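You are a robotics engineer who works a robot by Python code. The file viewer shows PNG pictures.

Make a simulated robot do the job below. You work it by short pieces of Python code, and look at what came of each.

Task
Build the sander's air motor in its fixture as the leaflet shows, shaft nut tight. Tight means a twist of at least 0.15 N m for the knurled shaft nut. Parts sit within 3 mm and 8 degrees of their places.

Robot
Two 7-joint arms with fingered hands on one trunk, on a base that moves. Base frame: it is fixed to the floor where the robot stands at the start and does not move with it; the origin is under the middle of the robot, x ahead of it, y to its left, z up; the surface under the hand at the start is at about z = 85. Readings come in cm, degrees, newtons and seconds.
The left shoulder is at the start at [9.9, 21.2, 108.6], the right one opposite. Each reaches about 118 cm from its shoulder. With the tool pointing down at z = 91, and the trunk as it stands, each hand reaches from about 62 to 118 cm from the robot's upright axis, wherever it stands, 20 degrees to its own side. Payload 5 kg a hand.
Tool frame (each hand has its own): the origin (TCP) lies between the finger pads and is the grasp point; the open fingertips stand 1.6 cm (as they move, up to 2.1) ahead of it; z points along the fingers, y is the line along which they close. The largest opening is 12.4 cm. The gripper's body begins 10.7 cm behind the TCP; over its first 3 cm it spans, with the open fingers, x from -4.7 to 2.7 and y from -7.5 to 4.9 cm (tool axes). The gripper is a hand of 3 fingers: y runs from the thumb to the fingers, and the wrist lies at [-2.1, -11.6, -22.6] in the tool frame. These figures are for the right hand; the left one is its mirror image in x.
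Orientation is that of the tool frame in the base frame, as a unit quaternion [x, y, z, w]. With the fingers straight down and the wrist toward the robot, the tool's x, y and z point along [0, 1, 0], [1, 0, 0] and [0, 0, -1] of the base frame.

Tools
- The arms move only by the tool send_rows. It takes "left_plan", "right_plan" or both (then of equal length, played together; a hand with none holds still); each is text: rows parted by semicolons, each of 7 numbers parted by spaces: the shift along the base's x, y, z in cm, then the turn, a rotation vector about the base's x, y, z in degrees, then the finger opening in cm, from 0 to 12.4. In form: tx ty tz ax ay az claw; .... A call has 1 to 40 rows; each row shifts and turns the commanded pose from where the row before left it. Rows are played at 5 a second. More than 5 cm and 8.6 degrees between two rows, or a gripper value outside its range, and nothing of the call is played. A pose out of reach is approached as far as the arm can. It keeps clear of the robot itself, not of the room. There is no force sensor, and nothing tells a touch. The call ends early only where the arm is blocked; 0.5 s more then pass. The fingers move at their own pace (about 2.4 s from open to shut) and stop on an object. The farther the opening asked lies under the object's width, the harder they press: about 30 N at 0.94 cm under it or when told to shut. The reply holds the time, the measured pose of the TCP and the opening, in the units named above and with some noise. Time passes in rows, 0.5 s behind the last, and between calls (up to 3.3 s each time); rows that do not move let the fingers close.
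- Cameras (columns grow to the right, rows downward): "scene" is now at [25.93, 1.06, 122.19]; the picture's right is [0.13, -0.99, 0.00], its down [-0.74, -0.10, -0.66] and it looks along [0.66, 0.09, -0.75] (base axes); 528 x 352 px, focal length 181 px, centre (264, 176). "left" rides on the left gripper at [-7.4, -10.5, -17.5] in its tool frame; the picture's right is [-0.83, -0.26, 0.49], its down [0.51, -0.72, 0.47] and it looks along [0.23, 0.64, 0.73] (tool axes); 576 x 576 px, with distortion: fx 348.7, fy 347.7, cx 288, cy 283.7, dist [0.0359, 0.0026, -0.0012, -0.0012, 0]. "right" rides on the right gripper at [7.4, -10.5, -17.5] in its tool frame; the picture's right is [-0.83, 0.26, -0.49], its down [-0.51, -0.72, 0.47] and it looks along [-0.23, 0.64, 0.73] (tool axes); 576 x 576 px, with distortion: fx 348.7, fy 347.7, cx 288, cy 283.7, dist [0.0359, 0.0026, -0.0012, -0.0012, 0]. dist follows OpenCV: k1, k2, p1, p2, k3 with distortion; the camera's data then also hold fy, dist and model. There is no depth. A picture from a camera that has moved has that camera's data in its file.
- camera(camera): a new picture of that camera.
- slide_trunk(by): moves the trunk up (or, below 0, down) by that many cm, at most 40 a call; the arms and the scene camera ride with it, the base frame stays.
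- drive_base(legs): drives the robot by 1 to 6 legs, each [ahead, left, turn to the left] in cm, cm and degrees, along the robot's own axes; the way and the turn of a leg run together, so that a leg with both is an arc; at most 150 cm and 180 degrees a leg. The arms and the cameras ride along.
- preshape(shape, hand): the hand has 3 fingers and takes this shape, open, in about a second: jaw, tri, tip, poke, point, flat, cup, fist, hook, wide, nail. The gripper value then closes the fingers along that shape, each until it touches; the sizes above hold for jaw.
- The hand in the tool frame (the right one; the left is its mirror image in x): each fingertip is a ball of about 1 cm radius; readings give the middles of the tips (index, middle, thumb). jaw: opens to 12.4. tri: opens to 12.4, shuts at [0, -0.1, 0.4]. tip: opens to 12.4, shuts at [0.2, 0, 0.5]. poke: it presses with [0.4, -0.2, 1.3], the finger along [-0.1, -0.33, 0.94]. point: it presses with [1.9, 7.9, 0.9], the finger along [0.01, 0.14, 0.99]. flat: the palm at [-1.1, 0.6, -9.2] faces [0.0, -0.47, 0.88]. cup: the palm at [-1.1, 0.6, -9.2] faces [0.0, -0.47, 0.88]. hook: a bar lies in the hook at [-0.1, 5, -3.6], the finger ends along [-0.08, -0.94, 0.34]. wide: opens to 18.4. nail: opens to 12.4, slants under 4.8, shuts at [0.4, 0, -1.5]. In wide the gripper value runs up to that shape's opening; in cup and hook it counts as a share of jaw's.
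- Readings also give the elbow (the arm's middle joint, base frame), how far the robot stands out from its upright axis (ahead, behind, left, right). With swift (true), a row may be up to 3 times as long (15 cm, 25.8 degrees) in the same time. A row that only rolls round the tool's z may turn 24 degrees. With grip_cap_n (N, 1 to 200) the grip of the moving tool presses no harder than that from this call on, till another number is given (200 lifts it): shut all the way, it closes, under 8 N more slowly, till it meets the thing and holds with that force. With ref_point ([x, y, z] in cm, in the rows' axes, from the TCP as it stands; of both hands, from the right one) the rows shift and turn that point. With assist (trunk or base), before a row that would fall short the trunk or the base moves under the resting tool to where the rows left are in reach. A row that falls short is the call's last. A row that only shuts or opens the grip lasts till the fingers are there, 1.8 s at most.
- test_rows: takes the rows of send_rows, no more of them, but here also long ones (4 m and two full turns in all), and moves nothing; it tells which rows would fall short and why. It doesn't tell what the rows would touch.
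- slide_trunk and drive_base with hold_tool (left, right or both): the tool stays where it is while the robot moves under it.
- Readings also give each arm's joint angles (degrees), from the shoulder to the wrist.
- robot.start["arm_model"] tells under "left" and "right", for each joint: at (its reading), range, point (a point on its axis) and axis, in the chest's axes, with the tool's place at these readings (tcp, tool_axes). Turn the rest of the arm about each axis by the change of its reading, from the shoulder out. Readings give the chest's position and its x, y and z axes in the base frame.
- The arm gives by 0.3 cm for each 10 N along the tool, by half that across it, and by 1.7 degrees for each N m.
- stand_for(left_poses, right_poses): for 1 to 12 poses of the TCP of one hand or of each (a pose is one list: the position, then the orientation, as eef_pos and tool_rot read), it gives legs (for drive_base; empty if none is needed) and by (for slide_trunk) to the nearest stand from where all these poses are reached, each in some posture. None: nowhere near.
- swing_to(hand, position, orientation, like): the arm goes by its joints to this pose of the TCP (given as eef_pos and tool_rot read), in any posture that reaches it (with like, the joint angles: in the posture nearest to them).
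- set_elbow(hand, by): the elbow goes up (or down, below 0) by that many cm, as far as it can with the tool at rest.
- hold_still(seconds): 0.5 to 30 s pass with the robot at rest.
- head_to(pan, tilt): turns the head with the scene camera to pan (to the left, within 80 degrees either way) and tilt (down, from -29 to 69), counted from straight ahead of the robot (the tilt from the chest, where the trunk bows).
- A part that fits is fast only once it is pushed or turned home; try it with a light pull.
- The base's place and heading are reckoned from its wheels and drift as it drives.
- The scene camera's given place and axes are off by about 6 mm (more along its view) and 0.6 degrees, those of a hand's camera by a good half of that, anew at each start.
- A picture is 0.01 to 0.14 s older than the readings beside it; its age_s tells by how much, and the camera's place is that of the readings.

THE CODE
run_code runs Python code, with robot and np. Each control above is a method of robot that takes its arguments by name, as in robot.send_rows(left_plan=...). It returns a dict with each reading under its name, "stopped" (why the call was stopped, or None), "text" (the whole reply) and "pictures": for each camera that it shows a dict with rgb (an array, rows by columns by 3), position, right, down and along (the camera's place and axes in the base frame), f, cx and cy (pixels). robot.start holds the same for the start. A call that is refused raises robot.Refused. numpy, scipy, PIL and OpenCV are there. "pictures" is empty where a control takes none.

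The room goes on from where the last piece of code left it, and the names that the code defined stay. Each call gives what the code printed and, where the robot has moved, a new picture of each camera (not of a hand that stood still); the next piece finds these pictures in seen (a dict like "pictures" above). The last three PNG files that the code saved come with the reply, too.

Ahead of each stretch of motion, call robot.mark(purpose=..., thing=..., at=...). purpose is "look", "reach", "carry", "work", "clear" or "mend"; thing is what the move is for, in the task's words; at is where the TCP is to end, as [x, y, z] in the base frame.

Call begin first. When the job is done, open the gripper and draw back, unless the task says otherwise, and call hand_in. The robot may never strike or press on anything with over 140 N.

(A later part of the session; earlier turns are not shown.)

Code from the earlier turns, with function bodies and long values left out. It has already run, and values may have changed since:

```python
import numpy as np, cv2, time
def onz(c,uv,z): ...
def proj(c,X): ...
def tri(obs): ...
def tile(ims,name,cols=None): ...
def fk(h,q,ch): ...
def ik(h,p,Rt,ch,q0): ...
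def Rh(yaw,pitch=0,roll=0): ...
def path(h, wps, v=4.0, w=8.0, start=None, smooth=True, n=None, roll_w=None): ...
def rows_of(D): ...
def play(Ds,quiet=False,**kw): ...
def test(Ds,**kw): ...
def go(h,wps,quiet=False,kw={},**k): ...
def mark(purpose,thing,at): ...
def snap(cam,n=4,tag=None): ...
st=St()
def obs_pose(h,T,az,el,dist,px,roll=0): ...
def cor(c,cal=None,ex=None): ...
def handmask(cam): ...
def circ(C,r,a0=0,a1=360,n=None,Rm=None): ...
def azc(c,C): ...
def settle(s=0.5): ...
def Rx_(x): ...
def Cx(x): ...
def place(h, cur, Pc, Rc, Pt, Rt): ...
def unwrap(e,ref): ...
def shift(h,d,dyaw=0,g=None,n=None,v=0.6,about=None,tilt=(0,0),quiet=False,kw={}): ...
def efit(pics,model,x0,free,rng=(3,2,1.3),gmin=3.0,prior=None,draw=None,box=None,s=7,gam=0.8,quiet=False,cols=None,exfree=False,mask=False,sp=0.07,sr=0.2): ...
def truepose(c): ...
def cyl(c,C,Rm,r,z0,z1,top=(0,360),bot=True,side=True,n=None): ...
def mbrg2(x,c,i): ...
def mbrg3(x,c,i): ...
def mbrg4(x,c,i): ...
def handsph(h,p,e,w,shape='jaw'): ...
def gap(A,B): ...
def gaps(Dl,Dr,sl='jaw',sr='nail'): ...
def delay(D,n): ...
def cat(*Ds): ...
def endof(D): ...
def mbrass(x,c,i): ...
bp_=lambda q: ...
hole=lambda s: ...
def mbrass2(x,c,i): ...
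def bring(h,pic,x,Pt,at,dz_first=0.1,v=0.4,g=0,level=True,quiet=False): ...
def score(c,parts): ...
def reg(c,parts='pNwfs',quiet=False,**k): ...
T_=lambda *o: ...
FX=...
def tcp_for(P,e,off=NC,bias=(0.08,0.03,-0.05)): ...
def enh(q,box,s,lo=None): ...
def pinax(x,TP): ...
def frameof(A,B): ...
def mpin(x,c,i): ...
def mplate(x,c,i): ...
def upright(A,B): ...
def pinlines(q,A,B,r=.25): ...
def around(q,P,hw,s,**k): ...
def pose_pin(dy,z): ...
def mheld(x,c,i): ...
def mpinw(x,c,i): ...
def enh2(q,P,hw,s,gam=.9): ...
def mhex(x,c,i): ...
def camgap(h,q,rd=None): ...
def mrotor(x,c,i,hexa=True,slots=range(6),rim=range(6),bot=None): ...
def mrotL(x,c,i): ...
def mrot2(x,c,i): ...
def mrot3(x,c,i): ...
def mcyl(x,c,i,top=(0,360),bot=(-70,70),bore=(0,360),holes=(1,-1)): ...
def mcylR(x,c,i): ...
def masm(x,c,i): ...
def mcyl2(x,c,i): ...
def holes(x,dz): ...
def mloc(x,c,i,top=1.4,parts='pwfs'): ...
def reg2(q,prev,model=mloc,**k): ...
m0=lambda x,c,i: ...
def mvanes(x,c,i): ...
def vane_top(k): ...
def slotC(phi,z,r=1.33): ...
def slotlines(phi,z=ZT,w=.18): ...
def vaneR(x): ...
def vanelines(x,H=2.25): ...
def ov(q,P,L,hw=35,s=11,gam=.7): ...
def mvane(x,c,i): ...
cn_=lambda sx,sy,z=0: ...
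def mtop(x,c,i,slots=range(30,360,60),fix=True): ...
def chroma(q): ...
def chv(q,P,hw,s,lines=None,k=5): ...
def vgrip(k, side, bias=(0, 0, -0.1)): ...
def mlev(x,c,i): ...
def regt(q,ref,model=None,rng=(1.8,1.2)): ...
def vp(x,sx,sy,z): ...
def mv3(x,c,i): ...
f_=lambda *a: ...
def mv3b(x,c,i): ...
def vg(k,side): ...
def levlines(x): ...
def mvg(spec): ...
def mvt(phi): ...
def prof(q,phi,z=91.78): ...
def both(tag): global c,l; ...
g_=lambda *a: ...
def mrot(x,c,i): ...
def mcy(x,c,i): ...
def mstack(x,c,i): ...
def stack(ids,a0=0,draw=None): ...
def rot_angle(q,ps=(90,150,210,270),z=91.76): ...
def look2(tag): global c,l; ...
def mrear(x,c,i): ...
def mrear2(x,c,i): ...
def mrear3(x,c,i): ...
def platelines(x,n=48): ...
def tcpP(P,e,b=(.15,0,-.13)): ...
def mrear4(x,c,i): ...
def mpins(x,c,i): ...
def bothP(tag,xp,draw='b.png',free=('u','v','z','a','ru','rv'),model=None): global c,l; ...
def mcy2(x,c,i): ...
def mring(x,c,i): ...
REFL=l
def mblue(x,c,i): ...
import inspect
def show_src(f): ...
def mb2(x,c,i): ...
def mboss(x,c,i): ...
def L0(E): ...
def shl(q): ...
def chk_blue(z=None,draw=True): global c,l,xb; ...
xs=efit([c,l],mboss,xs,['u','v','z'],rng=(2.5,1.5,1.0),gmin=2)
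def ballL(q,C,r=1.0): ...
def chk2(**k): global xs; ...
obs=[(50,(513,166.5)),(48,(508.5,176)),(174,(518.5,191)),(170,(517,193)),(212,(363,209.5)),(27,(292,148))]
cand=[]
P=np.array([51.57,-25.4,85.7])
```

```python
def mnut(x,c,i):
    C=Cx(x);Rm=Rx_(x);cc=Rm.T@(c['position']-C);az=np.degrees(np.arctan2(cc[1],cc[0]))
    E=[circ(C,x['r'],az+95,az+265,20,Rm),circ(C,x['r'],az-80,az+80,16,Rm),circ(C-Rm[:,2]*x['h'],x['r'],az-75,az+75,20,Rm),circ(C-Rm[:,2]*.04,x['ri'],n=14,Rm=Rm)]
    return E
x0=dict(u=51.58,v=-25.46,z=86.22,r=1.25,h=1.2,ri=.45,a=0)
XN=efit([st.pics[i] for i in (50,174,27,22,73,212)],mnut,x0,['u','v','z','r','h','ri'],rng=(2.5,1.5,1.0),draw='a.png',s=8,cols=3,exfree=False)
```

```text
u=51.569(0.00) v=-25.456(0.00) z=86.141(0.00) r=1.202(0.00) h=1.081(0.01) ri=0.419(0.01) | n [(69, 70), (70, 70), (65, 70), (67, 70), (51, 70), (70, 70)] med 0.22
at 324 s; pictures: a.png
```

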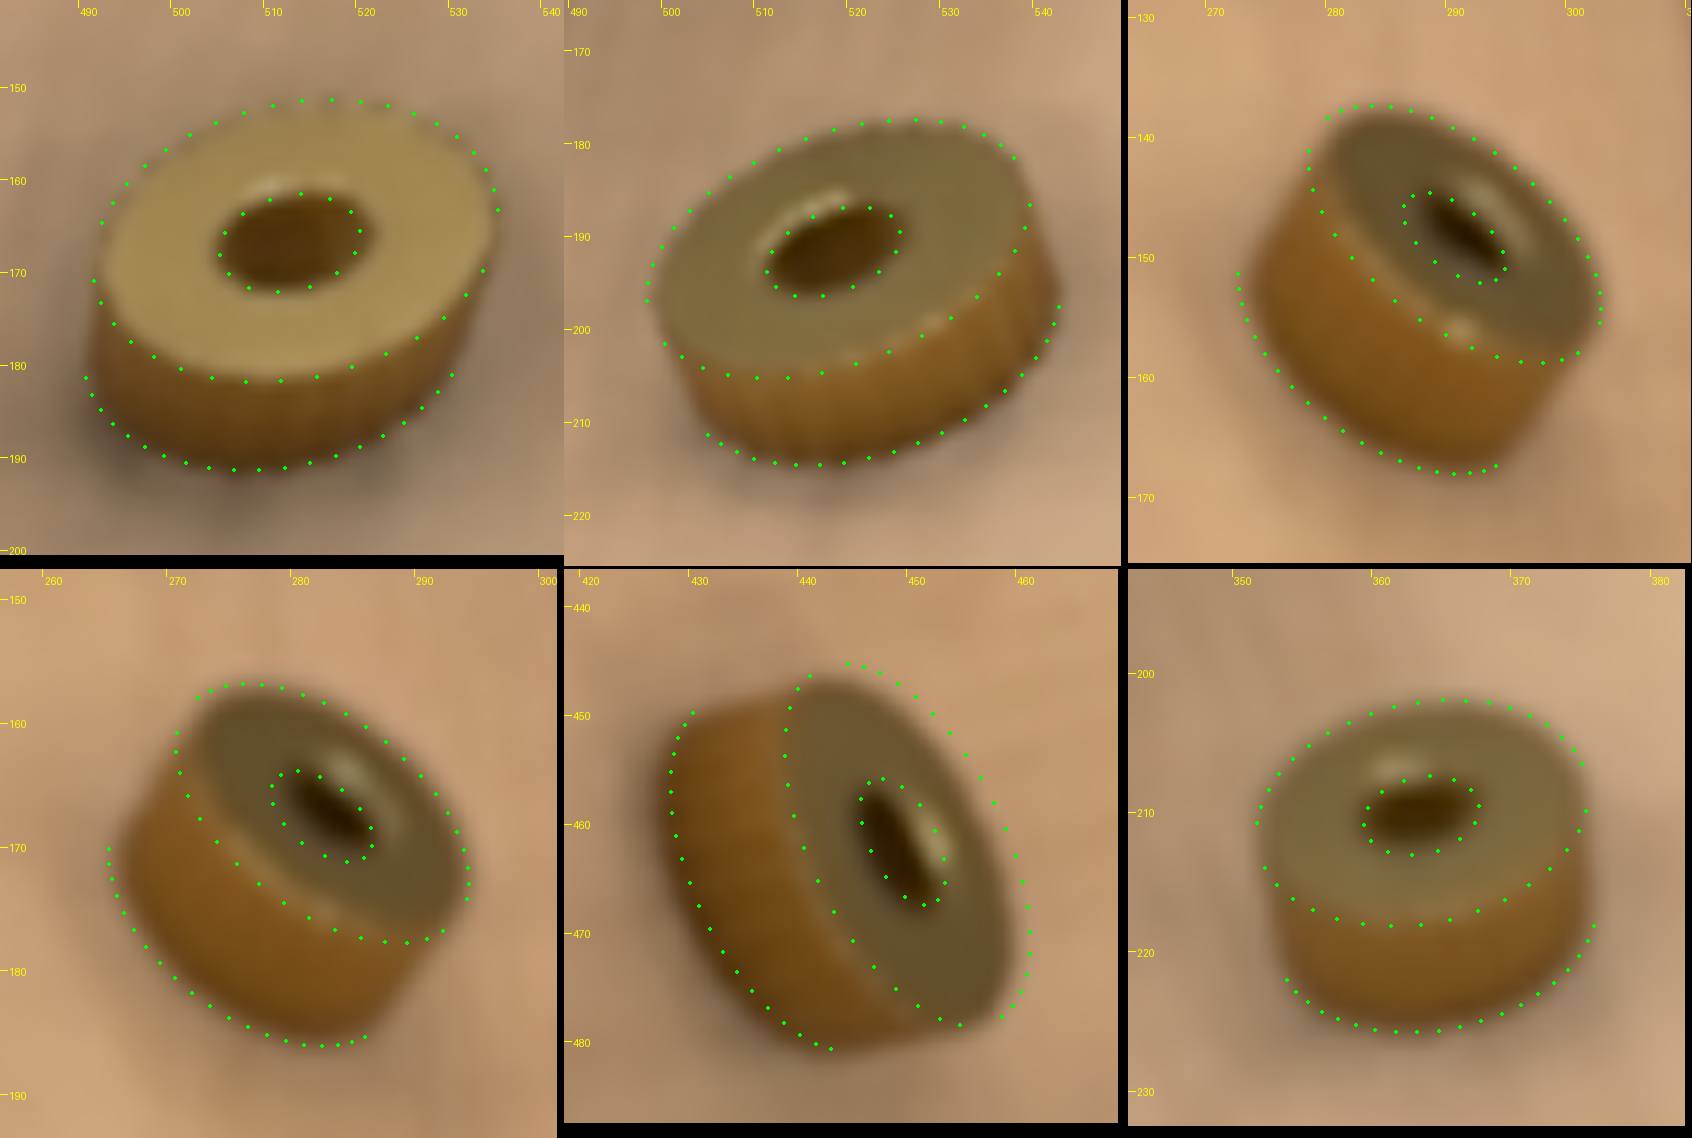

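```python
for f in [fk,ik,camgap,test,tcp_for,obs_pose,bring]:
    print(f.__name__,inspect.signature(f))
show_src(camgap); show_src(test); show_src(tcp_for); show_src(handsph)
Dl1=np.r_[st.p['left'],st.e['left'],st.g['left']]
for y in range(-120,161,20):
    R=Rh(y);p=np.array([61.0,-8.0,93.0])-R@np.array([.42,0,0])
    Dr=np.r_[p,y,0,0,3.6]
    print(y,gaps(np.array([Dl1]),np.array([Dr]),'nail','nail'))
```

```text
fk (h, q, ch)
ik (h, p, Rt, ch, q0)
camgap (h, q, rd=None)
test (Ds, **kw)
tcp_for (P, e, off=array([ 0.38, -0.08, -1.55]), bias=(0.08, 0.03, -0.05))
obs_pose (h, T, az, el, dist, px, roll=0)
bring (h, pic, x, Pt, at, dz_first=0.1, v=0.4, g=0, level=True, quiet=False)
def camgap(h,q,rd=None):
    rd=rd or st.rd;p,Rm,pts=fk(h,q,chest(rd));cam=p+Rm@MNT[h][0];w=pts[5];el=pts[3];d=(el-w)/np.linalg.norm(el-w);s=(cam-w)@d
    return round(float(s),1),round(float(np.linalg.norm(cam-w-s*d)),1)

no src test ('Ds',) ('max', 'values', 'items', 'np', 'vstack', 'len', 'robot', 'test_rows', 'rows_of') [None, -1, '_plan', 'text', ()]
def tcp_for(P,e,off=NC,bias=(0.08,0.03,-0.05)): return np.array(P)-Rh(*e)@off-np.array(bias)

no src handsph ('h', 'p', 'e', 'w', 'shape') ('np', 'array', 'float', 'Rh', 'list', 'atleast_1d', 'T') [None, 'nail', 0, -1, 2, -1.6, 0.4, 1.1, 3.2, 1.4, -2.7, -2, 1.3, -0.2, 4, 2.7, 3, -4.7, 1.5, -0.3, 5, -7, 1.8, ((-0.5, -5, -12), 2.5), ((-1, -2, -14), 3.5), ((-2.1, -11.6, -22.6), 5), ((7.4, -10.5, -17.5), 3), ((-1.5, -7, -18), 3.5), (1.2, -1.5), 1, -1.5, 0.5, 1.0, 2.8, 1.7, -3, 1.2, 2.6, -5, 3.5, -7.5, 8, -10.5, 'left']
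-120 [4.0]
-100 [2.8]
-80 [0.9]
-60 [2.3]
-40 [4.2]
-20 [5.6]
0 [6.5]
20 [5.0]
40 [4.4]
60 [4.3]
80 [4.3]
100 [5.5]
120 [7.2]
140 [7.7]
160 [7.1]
at 324 s; pictures: none, as the robot has not moved
```

```python
print({k:round(float(v),2) for k,v in FX.items() if np.isscalar(v)})
eN=np.array([28.,0,0]);NP=np.array([.42,0.0,0])
pN=np.r_[(Cx(XN)-Rh(*eN)@NP)[:2],84.72]-np.array([0.0,-0.1,0])
print(pN)
p=st.p['right'];e=st.e['right']
DN=path('right',[(p+[.25,.05,1.0],e,2.2),(p+[.3,0,3.0],(17,0,2),3.0),((55,-18.5,95),(24,0,0),3.5),(pN+[0.3,0.7,5.5],eN,3.5),(pN+[0,0,1.9],eN,3.5)],v=3.2)
print(np.round(DN,2))
test({'right':DN})
def ringpose(y,C,z,off=NP): 
    return np.r_[(np.array([C[0],C[1],0])-Rh(y)@off)[:2],z,y,0,0]
Dt=np.array([np.r_[st.p['right'],st.e['right'],2]]+[np.r_[ringpose(y,(61,-8),93),2] for y in (60,100,135,100,50,0,-50,-60)])
print(robot.test_rows(right_plan=rows_of(Dt))['text'] if 'rows_of' in globals() and False else '')
r=test({'right':Dt});print(r)
```

```text
{'u': 61.05, 'v': -7.94, 'a': 0.21, 'zp': 86.08, 'pu': 5.46, 'pv0': -15.0, 'pv1': 5.94, 'wu': 4.19, 'wv0': -13.72, 'wv1': 4.7, 'zw': 86.28, 'rw': 0.65, 'zn': 86.94, 's': 2.24, 'l': 3.83, 'w': 3.86, 'o': 0.3, 'g': 0.71, 'zf': 88.74, 'fu0': -4.42, 'fu1': -3.35, 'fv': 0.95, 'fw': 0.38, 'su': 2.36, 'sv0': -10.37, 'sv1': -9.21, 'zs': 92.86, 'zt': 86.17, 'tu0': -17.49, 'tu1': -9.47, 'tv0': -10.5, 'tv1': 8.48}
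[ 51.77 -25.73  84.72]
[[ 60.35  -8.5   92.41  15.03   0.89   3.67   1.8 ]
 [ 60.61  -8.46  93.78  15.39   0.73   3.36   2.35]
 [ 60.15  -9.39  95.38  17.62   0.     1.82   3.04]
 [ 58.62 -12.1   95.26  19.52   0.     1.28   3.18]
 [ 57.08 -14.81  95.15  21.42   0.     0.74   3.32]
 [ 55.55 -17.53  95.04  23.32   0.     0.19   3.45]
 [ 54.32 -20.02  93.89  24.93   0.     0.     3.5 ]
 [ 53.26 -22.38  92.16  26.38   0.     0.     3.5 ]
 [ 52.19 -24.74  90.43  27.83   0.     0.     3.5 ]
 [ 51.88 -25.46  87.99  28.     0.     0.     3.5 ]
 [ 51.77 -25.73  86.62  28.     0.     0.     3.5 ]]

every row is in reach
right fingertips at the last pose, as now bent (base frame): [[61.5, 12.2, 94.4], [58.6, 12.4, 98.6], [58.4, 14.5, 94.6]]
at 324 s; pictures: scene
```

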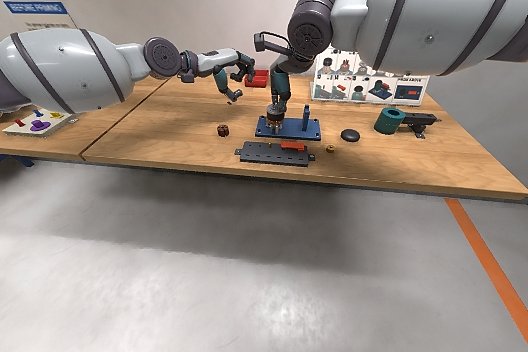

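```python
eN=np.array([0.,0,0])
pN=np.r_[(Cx(XN)-Rh(*eN)@NP)[:2],84.72]-np.array([0.0,-0.1,0])
p=st.p['right'];e=st.e['right']
mark('clear','blue bearing',p+[.3,0,3])
D1=path('right',[(p+[.25,.05,1.0],e,2.2),(p+[.3,0,3.0],(14,0,2),3.0)],n=3,smooth=False)
DN=path('right',[(p+[.25,.05,1.0],e,2.2),(p+[.3,0,3.0],(14,0,2),3.0),((54,-18.5,95),(5,0,0),3.5),(pN+[0.1,0.7,5.5],eN,3.5),(pN+[0,0,1.7],eN,3.5)],v=3.0)
print(test({'right':DN}))
mark('reach','shaft nut',pN)
play({'right':DN})
c=snap('right',4,'nut hover'); l=snap('left',4,'nut hover')
regt(l,REFL,mcy2);reg(c,'pNwfst')
P=Cx(XN)
tile([ov(c,P,L0(mnut(XN,cor(c),0)),hw=60,s=7),ov(l,P,L0(mnut(XN,cor(l),0)),hw=60,s=7)],'a.png')
around(l,(61,-8,93.3),45,9,gam=.7).save('b.png')
```

```text
every row is in reach
right fingertips at the last pose, as now bent (base frame): [[58.8, -5.5, 87.9], [57.2, -7.9, 92.1], [55.3, -7.0, 88.1]]
t 327.1 chest [-5.97, -15.45, 110.35]
right cmd [ 51.57 -25.78  86.42] [0. 0. 0.] g3.50 | dp [ 0.04  0.07 -0.1 ] dr [-0.07  0.09 -0.05] w 3.41 q [136.2, 50.7, -102.2, 124.1, 56.5, -74.0, 80.1] tips [[0.42, 2.63, -1.43], [-1.28, -0.54, -5.6], [0.25, -2.82, -1.6]]
250 left true-cmd [ 0.15 -0.08 -0.18] [-0.3   0.04  0.18] trk med 0.14
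reg 249 right score 100 true-cmd [-0.1  -0.01 -0.06] [-0.11  0.2  -0.18]
at 327 s; pictures: scene, right, a.png, b.png
```

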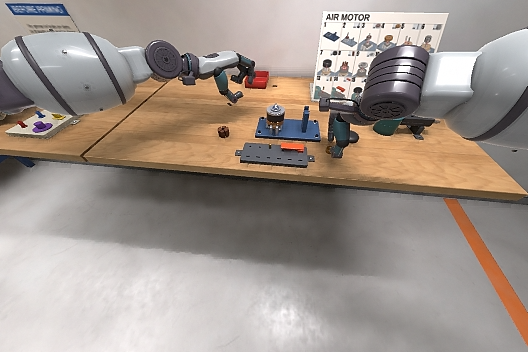

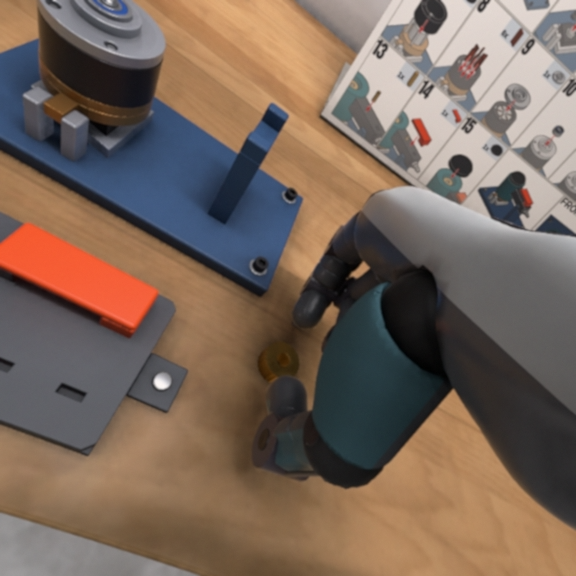

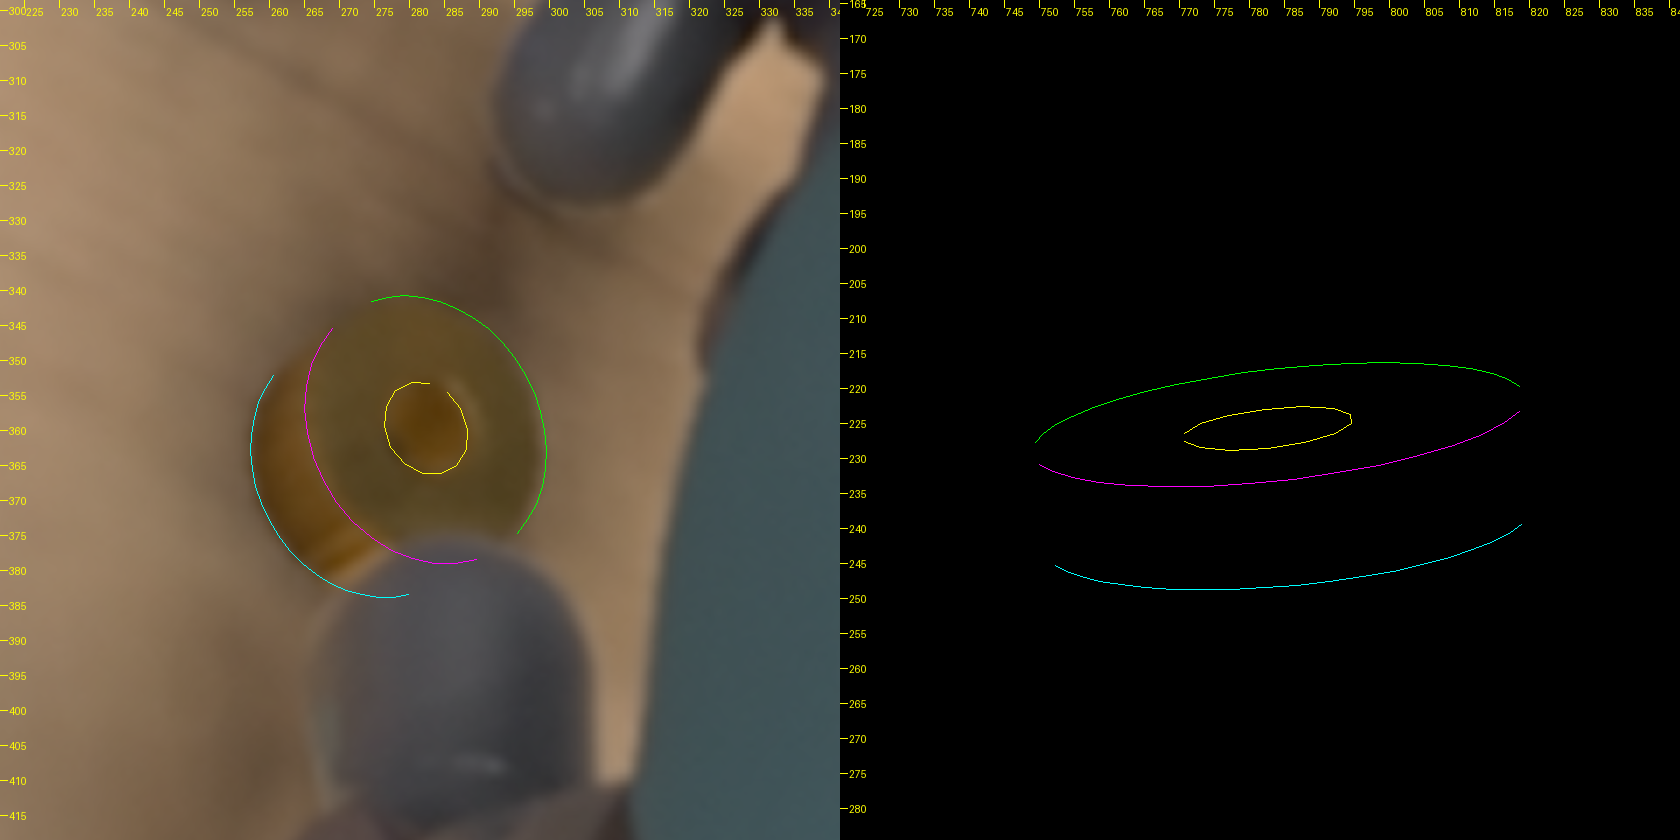

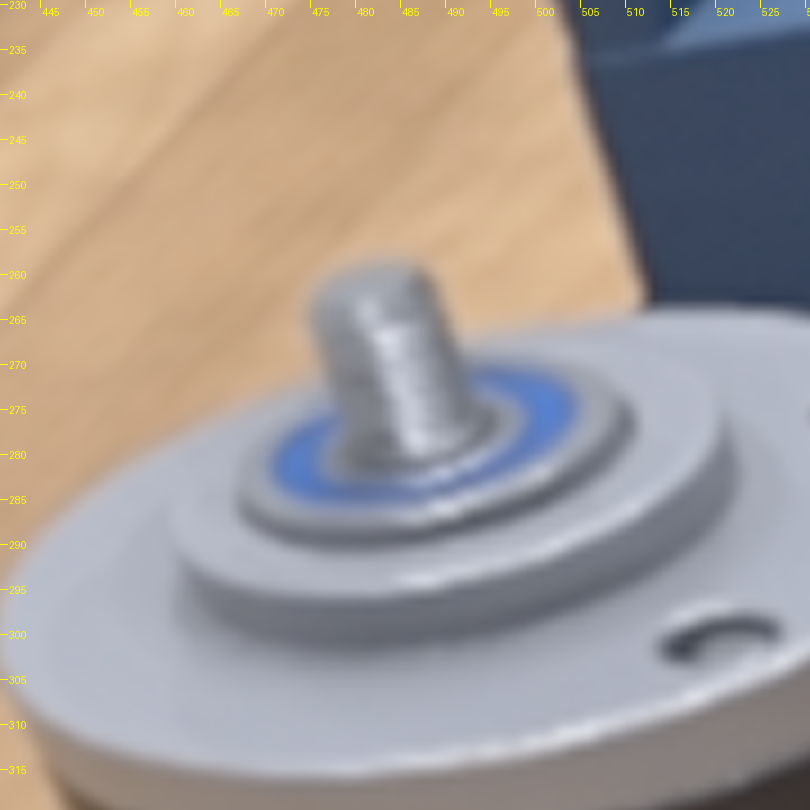

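```python
REFL2=l
shift('right',(0.08,-0.04,-1.73),n=3)
c=snap('right',4,'nut low')
reg(c,'pNwfst')
print(c['tips'])
ov(c,Cx(XN),L0(mnut(XN,cor(c),0)),hw=60,s=7).save('a.png')
```

```text
t 328.1 chest [-5.92, -15.41, 110.34]
right cmd [ 51.65 -25.82  84.69] [0. 0. 0.] g3.50 | dp [ 0.04  0.01 -0.1 ] dr [-0.04  0.25 -0.05] w 3.38 q [134.5, 50.7, -102.6, 123.9, 54.5, -73.3, 80.6] tips [[0.42, 2.63, -1.43], [-1.28, -0.54, -5.6], [0.25, -2.82, -1.6]]
reg 251 right score 98 true-cmd [-0.04 -0.01 -0.07] [-0.12  0.17 -0.3 ]
[[ 0.42  2.63 -1.43]
 [-1.28 -0.54 -5.6 ]
 [ 0.25 -2.82 -1.6 ]]
at 328 s; pictures: scene, right, a.png
```

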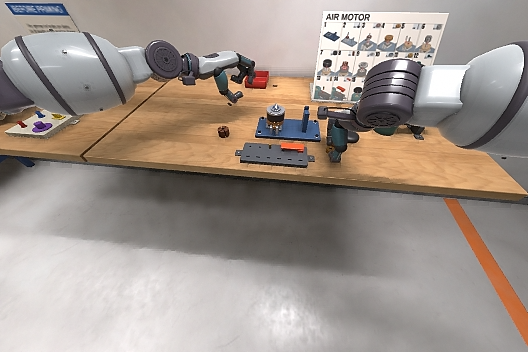

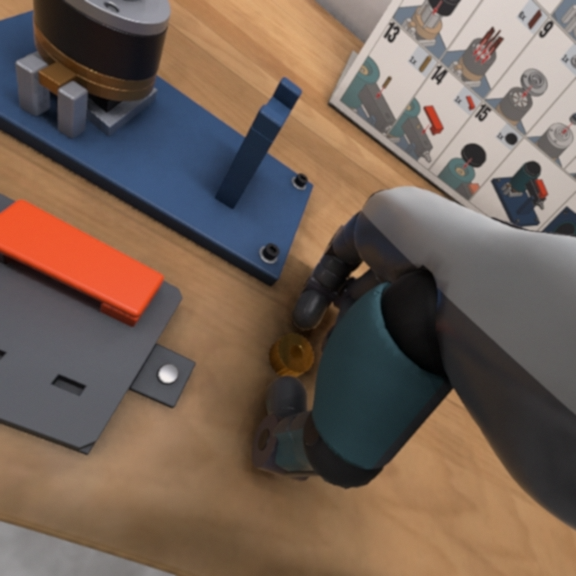

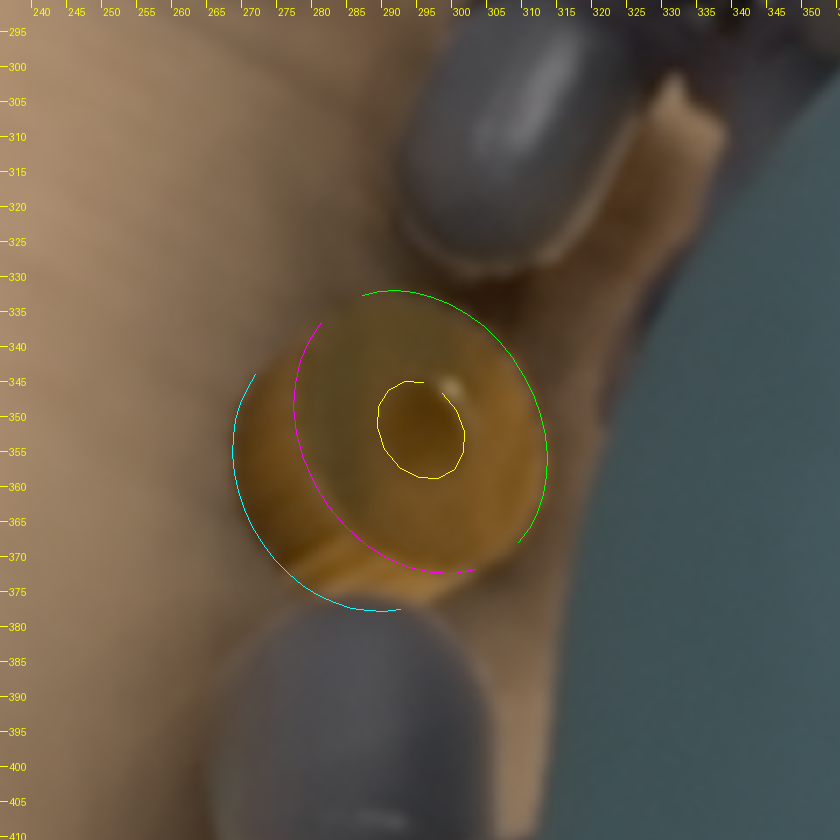

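```python
p=st.p['right']+[0,0,-.08];e=st.e['right'].copy()
play({'right':np.array([np.r_[st.p['right'],e,3.5],np.r_[p,e,3.5],np.r_[p,e,0]])},grip_cap_n=8)
c=snap('right',2,'nut shut');print(c['tips'])
mark('carry','shaft nut',(61.3,-8.3,94.6))
go('right',[(p+[0,0,2.4],e,0)],n=3,smooth=False)
c2=snap('right',4,'nut lifted');print(c2['tips'])
reg(c2,'pNwfst')
tile([around(c,Cx(XN),50,8,gam=.7),around(c2,Cx(XN)+[0,0,2.4],50,8,gam=.7)],'a.png')
```

```text
t 329.7 chest [-5.93, -15.41, 110.35]
right cmd [ 51.65 -25.82  84.61] [0. 0. 0.] g0.00 | dp [ 0.14  0.03 -0.04] dr [-0.07  0.09 -0.05] w 1.92 q [134.4, 50.7, -102.6, 123.9, 54.4, -73.3, 80.7] tips [[0.56, 1.65, -1.45], [-1.25, -0.51, -6.34], [0.32, -2.22, -1.66]]
[[ 0.56  1.65 -1.45]
 [-1.25 -0.51 -6.34]
 [ 0.32 -2.22 -1.66]]
t 333.1 chest [-5.9, -15.59, 110.66]
right cmd [ 51.65 -25.82  87.01] [0. 0. 0.] g0.00 | dp [0.07 0.01 0.02] dr [-0.07  0.09 -0.05] w 1.81 q [134.9, 50.9, -100.6, 123.8, 56.3, -74.5, 79.3] tips [[0.64, 1.73, -1.6], [-1.29, -0.21, -7.01], [0.32, -2.22, -1.66]]
[[ 0.64  1.73 -1.6 ]
 [-1.29 -0.21 -7.01]
 [ 0.32 -2.22 -1.66]]
reg 253 right score 110 true-cmd [0.15 0.   0.29] [-0.07 -0.28 -0.09]
at 333 s; pictures: scene, right, left, a.png
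```

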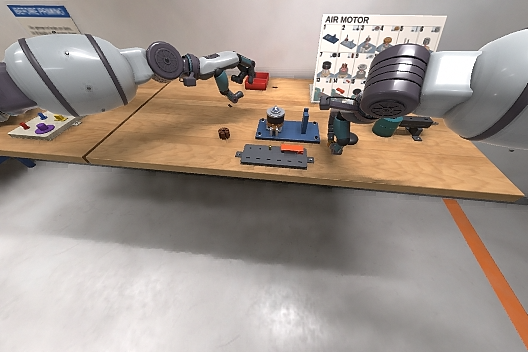

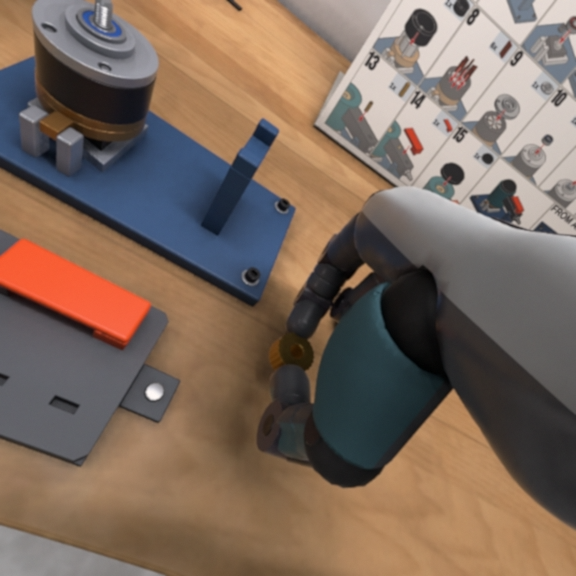

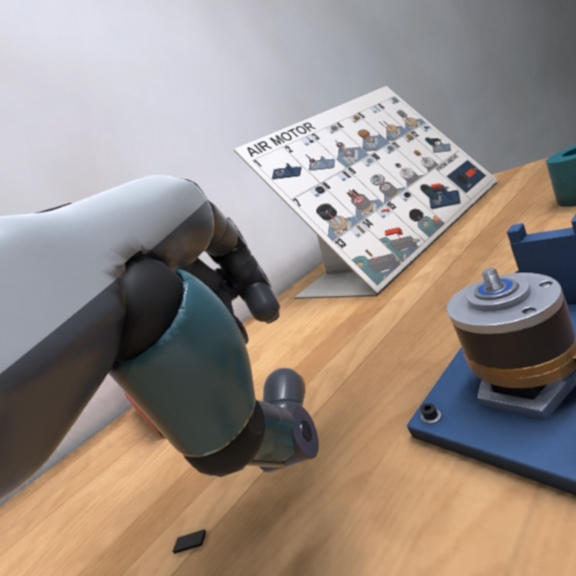

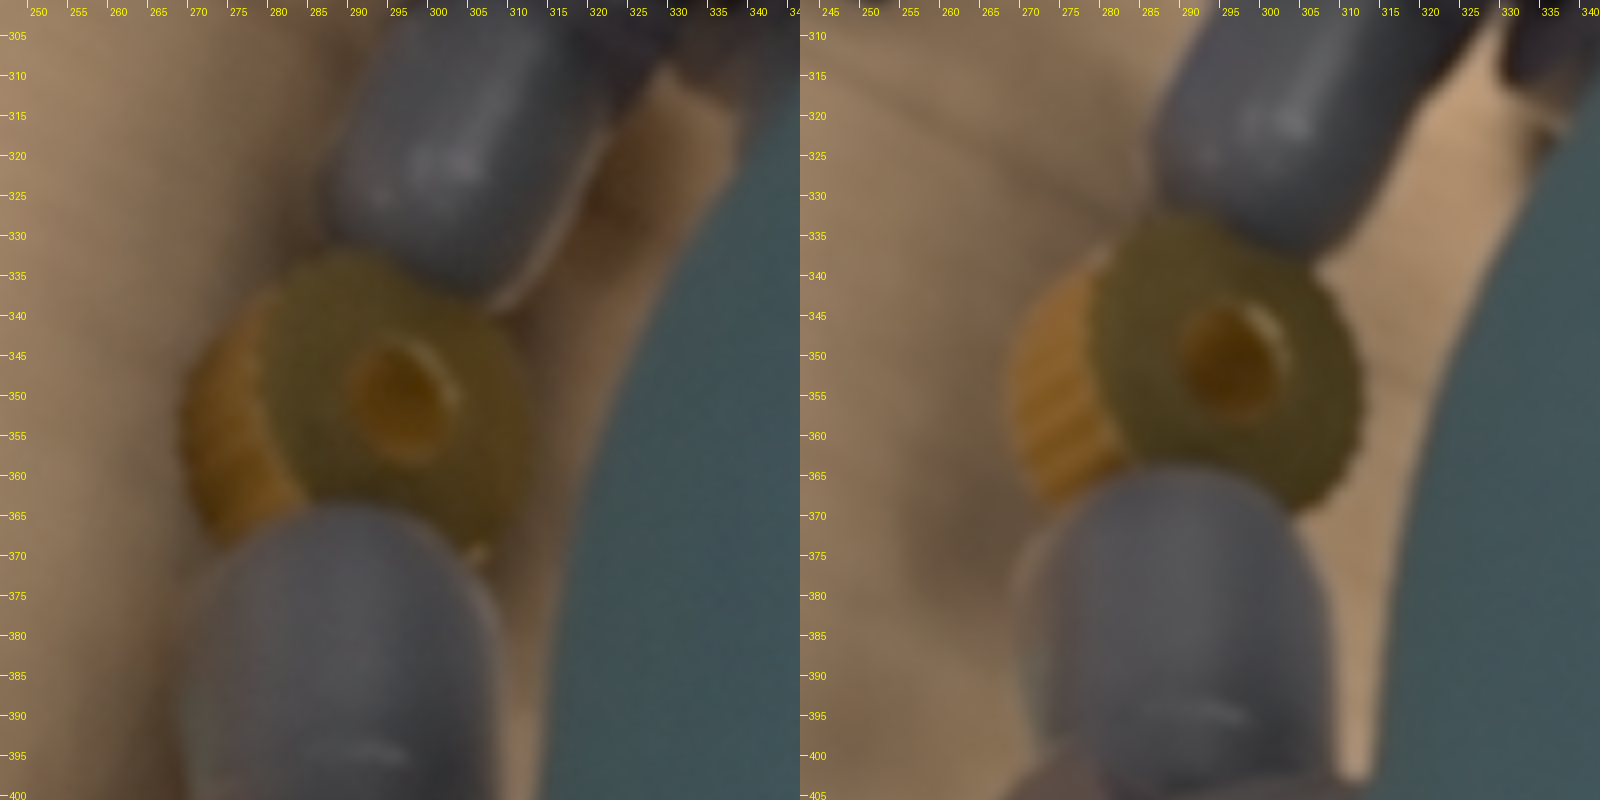

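```python
print(st.p['left'],st.e['left'])
NP=np.array([.42,-0.1,0])
eS=np.array([62.,0,0])
pS=ringpose(62,(61.02,-7.95),94.75,NP)[:3]
p=st.p['right']
D=path('right',[((52.3,-24,92),(10,0,0),0),((55,-18,95.2),(28,0,0),0),(pS+[-1,-1.7,.7],(56,0,0),0),(pS,eS,0)],v=2.8,w=8)
print(np.round(D,1));print(test({'right':D}))
play({'right':D})
c=snap('right',4,'nut hover2'); l=snap('left',4,'nut hover2')
regt(l,REFL2,mcy2);reg(c,'pNwfs')
print(c['tips'])
P=np.array([61.02,-8.0,95.0])
tile([around(c,P,55,8,gam=.7),around(l,P,55,8,gam=.7)],'a.png')
```

```text
[68.42  2.71 94.65] [-39.71 -34.41  -8.87]
[[ 51.6 -25.8  87.    0.    0.    0.    0. ]
 [ 51.8 -25.4  88.1   2.2   0.    0.    0. ]
 [ 52.1 -24.7  90.1   6.2   0.    0.    0. ]
 [ 52.5 -23.5  92.2  11.4   0.    0.    0. ]
 [ 53.5 -21.4  93.4  17.7   0.    0.    0. ]
 [ 54.4 -19.3  94.5  24.    0.    0.    0. ]
 [ 55.5 -17.2  95.2  30.7   0.    0.    0. ]
 [ 56.9 -15.1  95.3  37.9   0.    0.    0. ]
 [ 58.3 -12.9  95.4  45.2   0.    0.    0. ]
 [ 59.8 -10.8  95.4  52.5   0.    0.    0. ]
 [ 60.9  -9.   95.1  58.7   0.    0.    0. ]
 [ 61.4  -8.1  94.8  62.    0.    0.    0. ]]
every row is in reach
right fingertips at the last pose, as now bent (base frame): [[60.2, 15.2, 96.2], [61.8, 13.0, 101.8], [59.9, 11.3, 96.4]]
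t 335.8 chest [-5.74, -15.28, 109.47]
right cmd [61.44 -8.06 94.75] [62.  0.  0.] g0.00 | dp [0.29 0.11 0.13] dr [-0.21  0.09 -0.15] w 1.81 q [133.3, 31.4, -88.9, 91.7, 97.1, -57.9, -1.7] tips [[0.64, 1.73, -1.6], [-1.29, -0.21, -7.01], [0.32, -2.22, -1.66]]
255 left true-cmd [ 0.27 -0.05 -0.  ] [-0.2  -0.24  0.13] trk med 0.68
reg 254 right score 71 true-cmd [ 0.23 -0.07  0.07] [-0.18  0.28 -0.27]
[[ 0.64  1.73 -1.6 ]
 [-1.29 -0.21 -7.01]
 [ 0.32 -2.22 -1.66]]
at 336 s; pictures: scene, right, a.png
```

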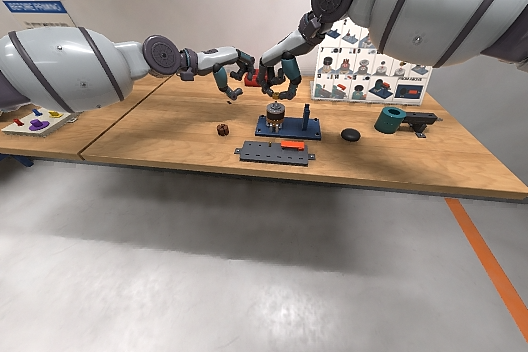

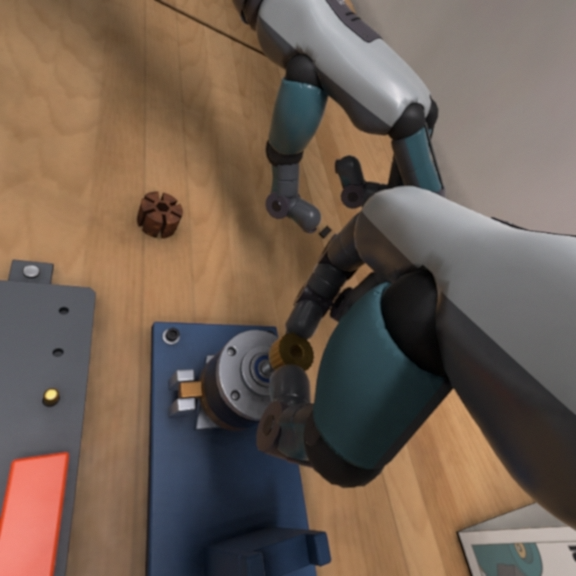

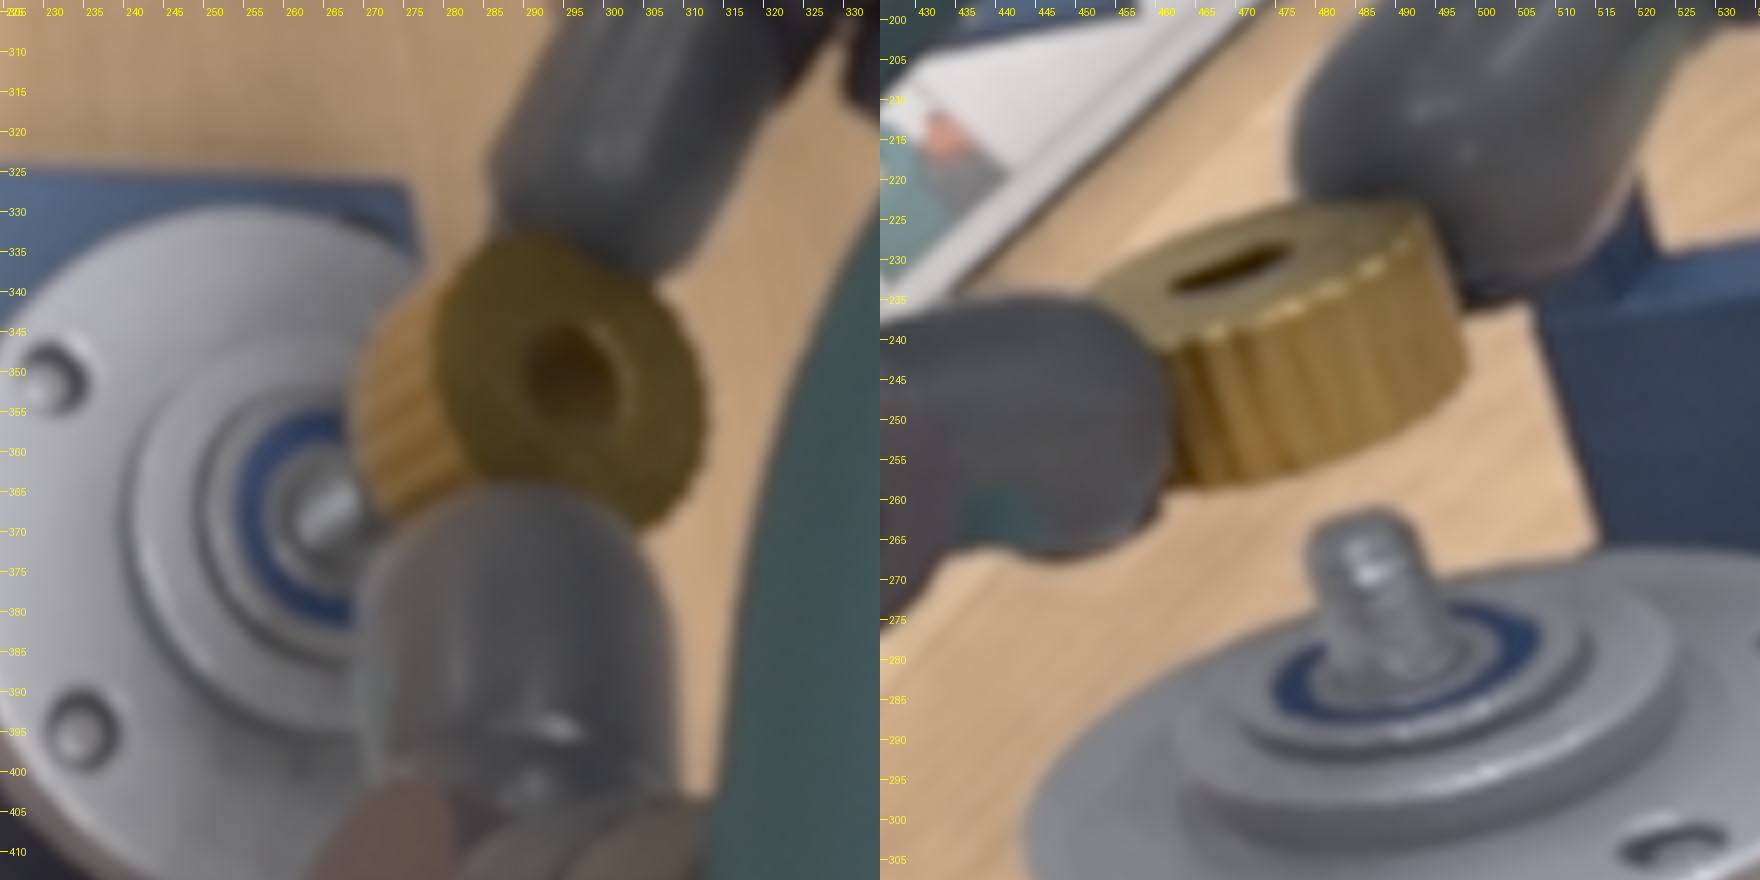

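```python
def mnut2(x,c,i):
    C=Cx(x);Rm=Rx_(x);cc=Rm.T@(c['position']-C);az=np.degrees(np.arctan2(cc[1],cc[0]))
    y=x['yaw'];E=[]
    def arcs(a0,a1,blk):
        a=np.arange(a0,a1+.1,4.);ok=np.ones(len(a),bool)
        for m,w in blk: ok&=abs((a-m+180)%360-180)>w
        out=[];s=None
        for k in range(len(a)+1):
            if k<len(a) and ok[k]:
                if s is None:s=k
            elif s is not None:
                if k-s>=3: out.append((a[s],a[k-1]))
                s=None
        return out
    if c['cam']=='right':
        bt=[(y,25),(y+180-5,62)];bb=[(y+180-20,45)]
    else:
        bt=[(y,x.get('wb',45)),(y+180,x.get('wt',25))];bb=[(y,x.get('wb',45)),(y+180,25)]
    for a0,a1 in arcs(az-180,az+180,bt): E.append(circ(C,x['r'],a0,a1,max(3,int((a1-a0)/8)),Rm))
    for a0,a1 in arcs(az-76,az+76,bb): E.append(circ(C-Rm[:,2]*x['h'],x['r'],a0,a1,max(3,int((a1-a0)/8)),Rm))
    if x.get('hole',1): E.append(circ(C-Rm[:,2]*.04,x['ri'],n=14,Rm=Rm))
    return E
def mboss2(x,c,i):
    C=Cx(x);az=azc(c,C);I=np.eye(3)
    S=np.array([x['su'],x['sv'],x['sz']]);B=np.array([x['bu'],x['bv'],x['bz']])
    if c['cam']=='left':
        E=[circ(C,x['rb'],az-90,az+90,24),circ(C-[0,0,x['hb']],x['rb'],az-70,az+70,20),circ(C-[0,0,x['hb']],2.9,az-70,az-20,10),circ(B,.872,az-120,az+120,20),circ(B,.616,az-100,az+100,14)]
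        E+=cyl(c,S,I,x['sr'],-.8,-.2,top=None,bot=None,side=True)
    else:
        E=[circ(C,x['rb'],az-70,az+30,20),circ(C-[0,0,x['hb']],2.9,az-100,az+20,24),circ(B,.872,az-80,az+30,14),circ(B,.616,az-80,az+30,10)]
    return E
c=snap('right',4,'nut hover2'); l=snap('left',4,'nut hover2')
regt(l,REFL2,mcy2);reg(c,'pNwfs')
P0=tri([(cor(c),(295.8,351.2)),(cor(l),(469,231))]);print(P0)
x0=dict(XN);x0.update(u=P0[0][0],v=P0[0][1],z=P0[0][2],ru=0,rv=0,yaw=62)
xn=efit([c,l],mnut2,x0,['u','v','z','ru','rv'],rng=(3,1.5,1.0),gmin=2,draw='a.png',s=9)
x0=dict(xs);x0.update(bu=61.0,bv=-8.0,bz=93.12,u=61,v=-8)
xs=efit([c,l],mboss2,x0,['u','v','z','su','bu','bv','bz'],rng=(2.5,1.5,1.0),gmin=2,draw='b.png',s=7)
```

```text
257 left true-cmd [ 0.27 -0.05  0.  ] [-0.19 -0.23  0.18] trk med 0.56
reg 256 right score 69 true-cmd [ 0.21 -0.08  0.1 ] [-0.23  0.27 -0.31]
(array([61.24, -8.  , 96.46]), [0.01, 0.01])
u=61.267(0.01) v=-8.024(0.01) z=96.459(0.01) ru=-0.252(0.59) rv=3.280(0.44) | n [(39, 45), (39, 48)] med 0.25 
u=60.989(0.01) v=-8.001(0.01) z=92.930(0.01) su=61.032(0.02) bu=60.999(0.01) bv=-8.009(0.01) bz=93.136(0.01) | n [(68, 68), (90, 92)] med 0.14
at 336 s; pictures: a.png, b.png
```

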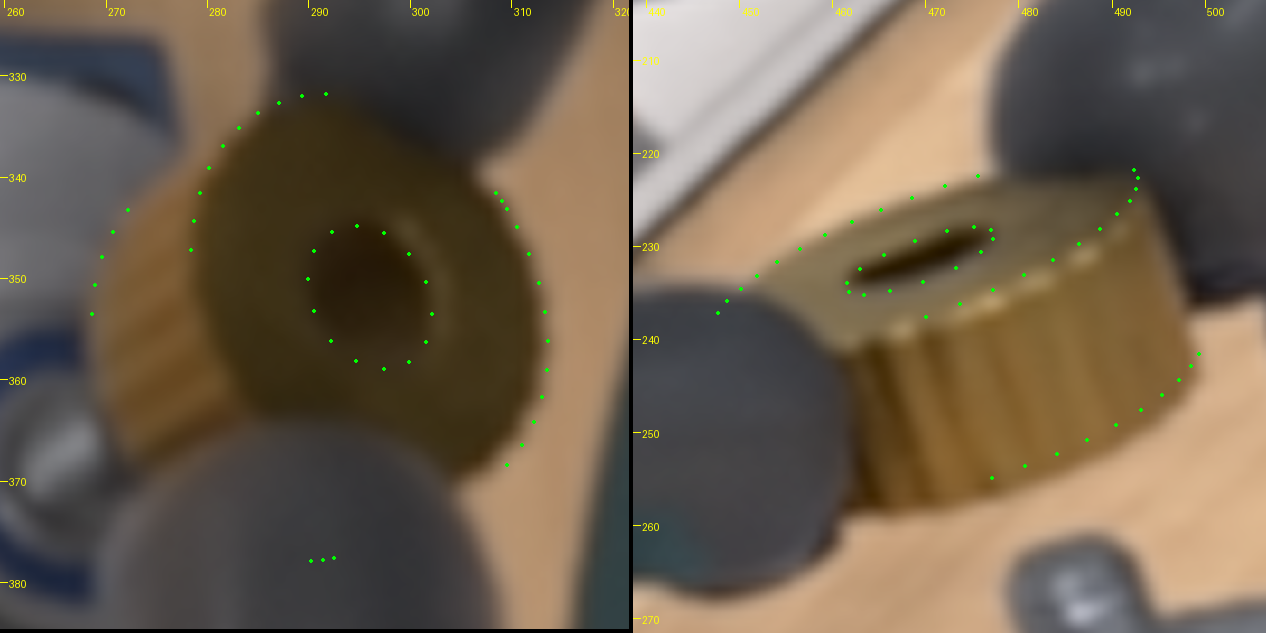

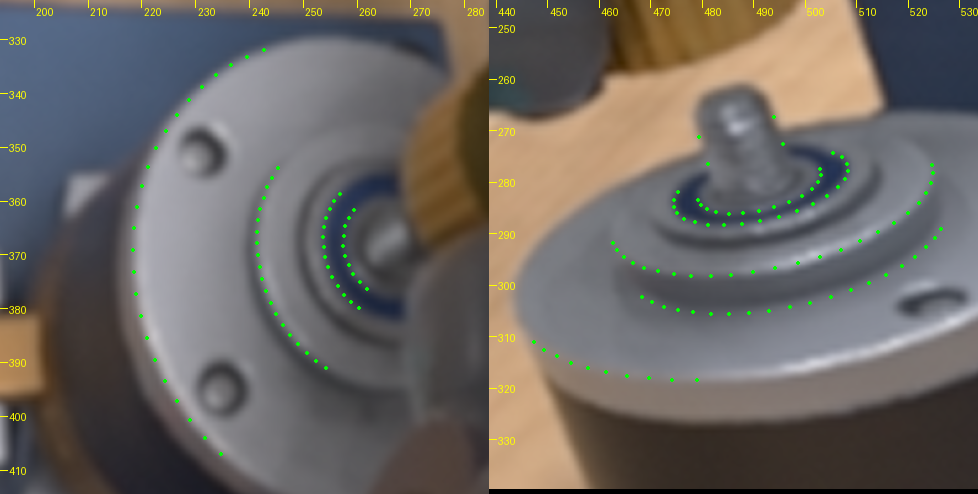

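```python
x0=dict(xn);x0.update(h=1.2,z=96.42,ru=-2,wb=35)
xn=efit([c,l],mnut2,x0,['u','v','z','ru','rv','h'],rng=(2,1.5,1.0),gmin=2,draw='a.png',s=11)
```

```text
u=61.288(0.01) v=-8.014(0.01) z=96.440(0.01) ru=-1.529(0.54) rv=3.254(0.39) h=1.189(0.01) | n [(39, 45), (47, 54)] med 0.22
at 336 s; pictures: a.png
```

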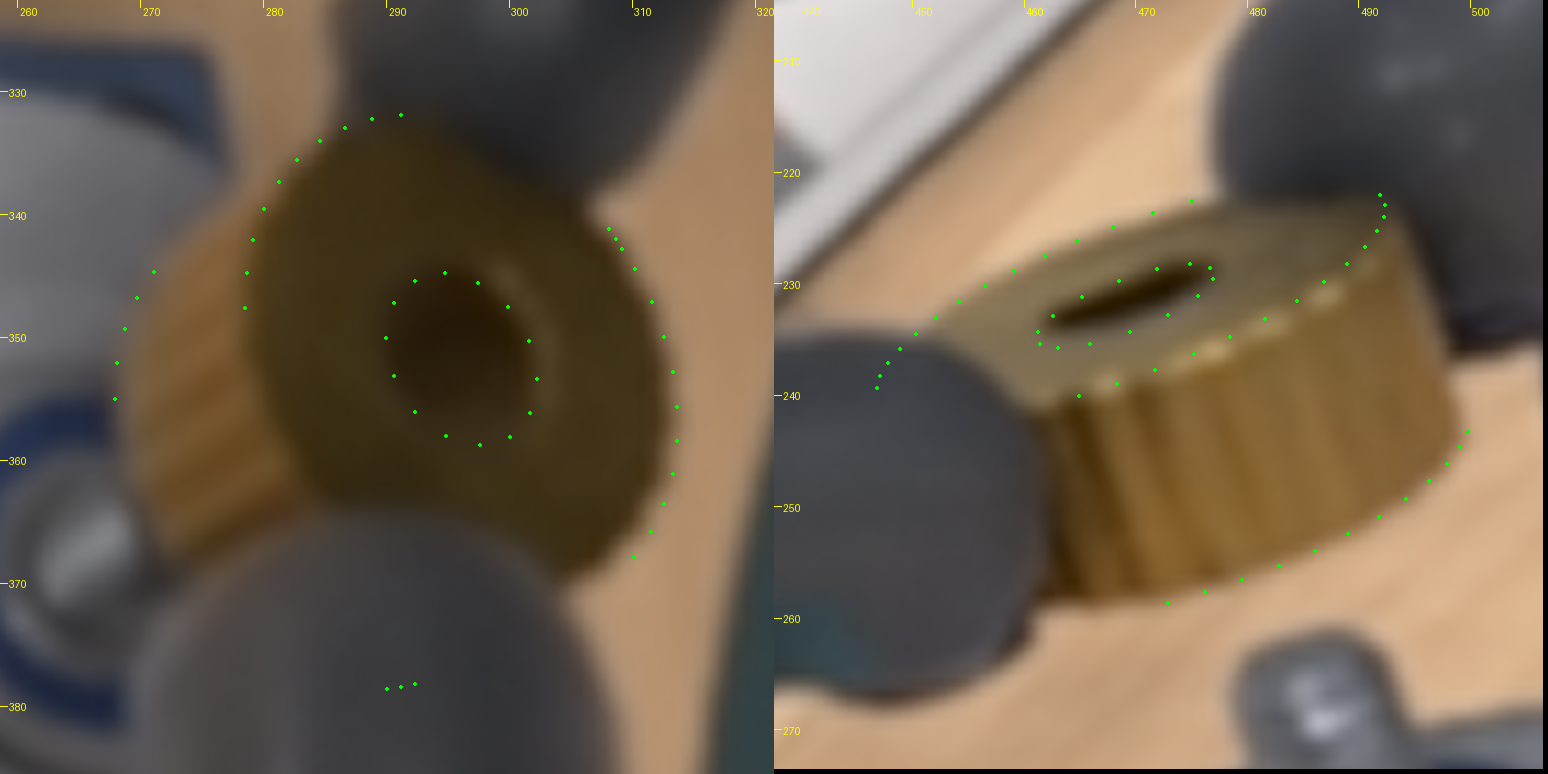

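```python
XN['h']=1.17
Pt=np.array([61.02,-8.01,95.62])
p,e=place('right',truepose(c),Cx(xn),Rx_(xn),Pt,np.eye(3));e=unwrap(e,62)
print(p,e)
go('right',[(p,e,0),(p,e,0)],n=3)
settle(0.5)
def chk_nut(draw=True,free=['u','v','z','ru','rv'],**k):
    global c,l,xn
    c=snap('right',4,'nut'); l=snap('left',4,'nut')
    regt(l,REFL2,mcy2);reg(c,'pNwfs')
    x0=dict(xn);x0.update(k);x0['yaw']=st.e['right'][0]
    xn=efit([c,l],mnut2,x0,free,rng=(2.5,1.5,1.0),gmin=2)
    P=Cx(xn)-[0,0,.8]
    tile([ov(c,P,L0(mnut2(xn,cor(c),0)),hw=44,s=10),ov(l,P,L0(mnut2(xn,cor(l),1)),hw=44,s=10)],'a.png')
chk_nut(u=Pt[0],v=Pt[1],z=Pt[2],ru=0,rv=0)
```

```text
[61.26 -8.01 93.95] [62.05 -2.88 -2.16]
t 336.9 chest [-5.76, -15.3, 109.47]
right cmd [61.26 -8.01 93.95] [62.05 -2.88 -2.16] g0.00 | dp [0.05 0.03 0.03] dr [ 0.01 -0.06 -0.03] w 1.81 q [132.3, 33.3, -89.1, 95.3, 93.1, -53.9, 0.2] tips [[0.64, 1.73, -1.6], [-1.29, -0.21, -7.01], [0.32, -2.22, -1.66]]
259 left true-cmd [ 0.22 -0.03 -0.  ] [-0.01 -0.27  0.05] trk med 0.47
reg 258 right score 65 true-cmd [ 0.06 -0.05 -0.07] [-0.21  0.13 -0.09]
u=60.808(0.01) v=-8.032(0.01) z=95.564(0.01) ru=-0.026(0.63) rv=-0.220(0.48) | n [(37, 45), (48, 53)] med 0.29
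at 337 s; pictures: scene, right, a.png
```

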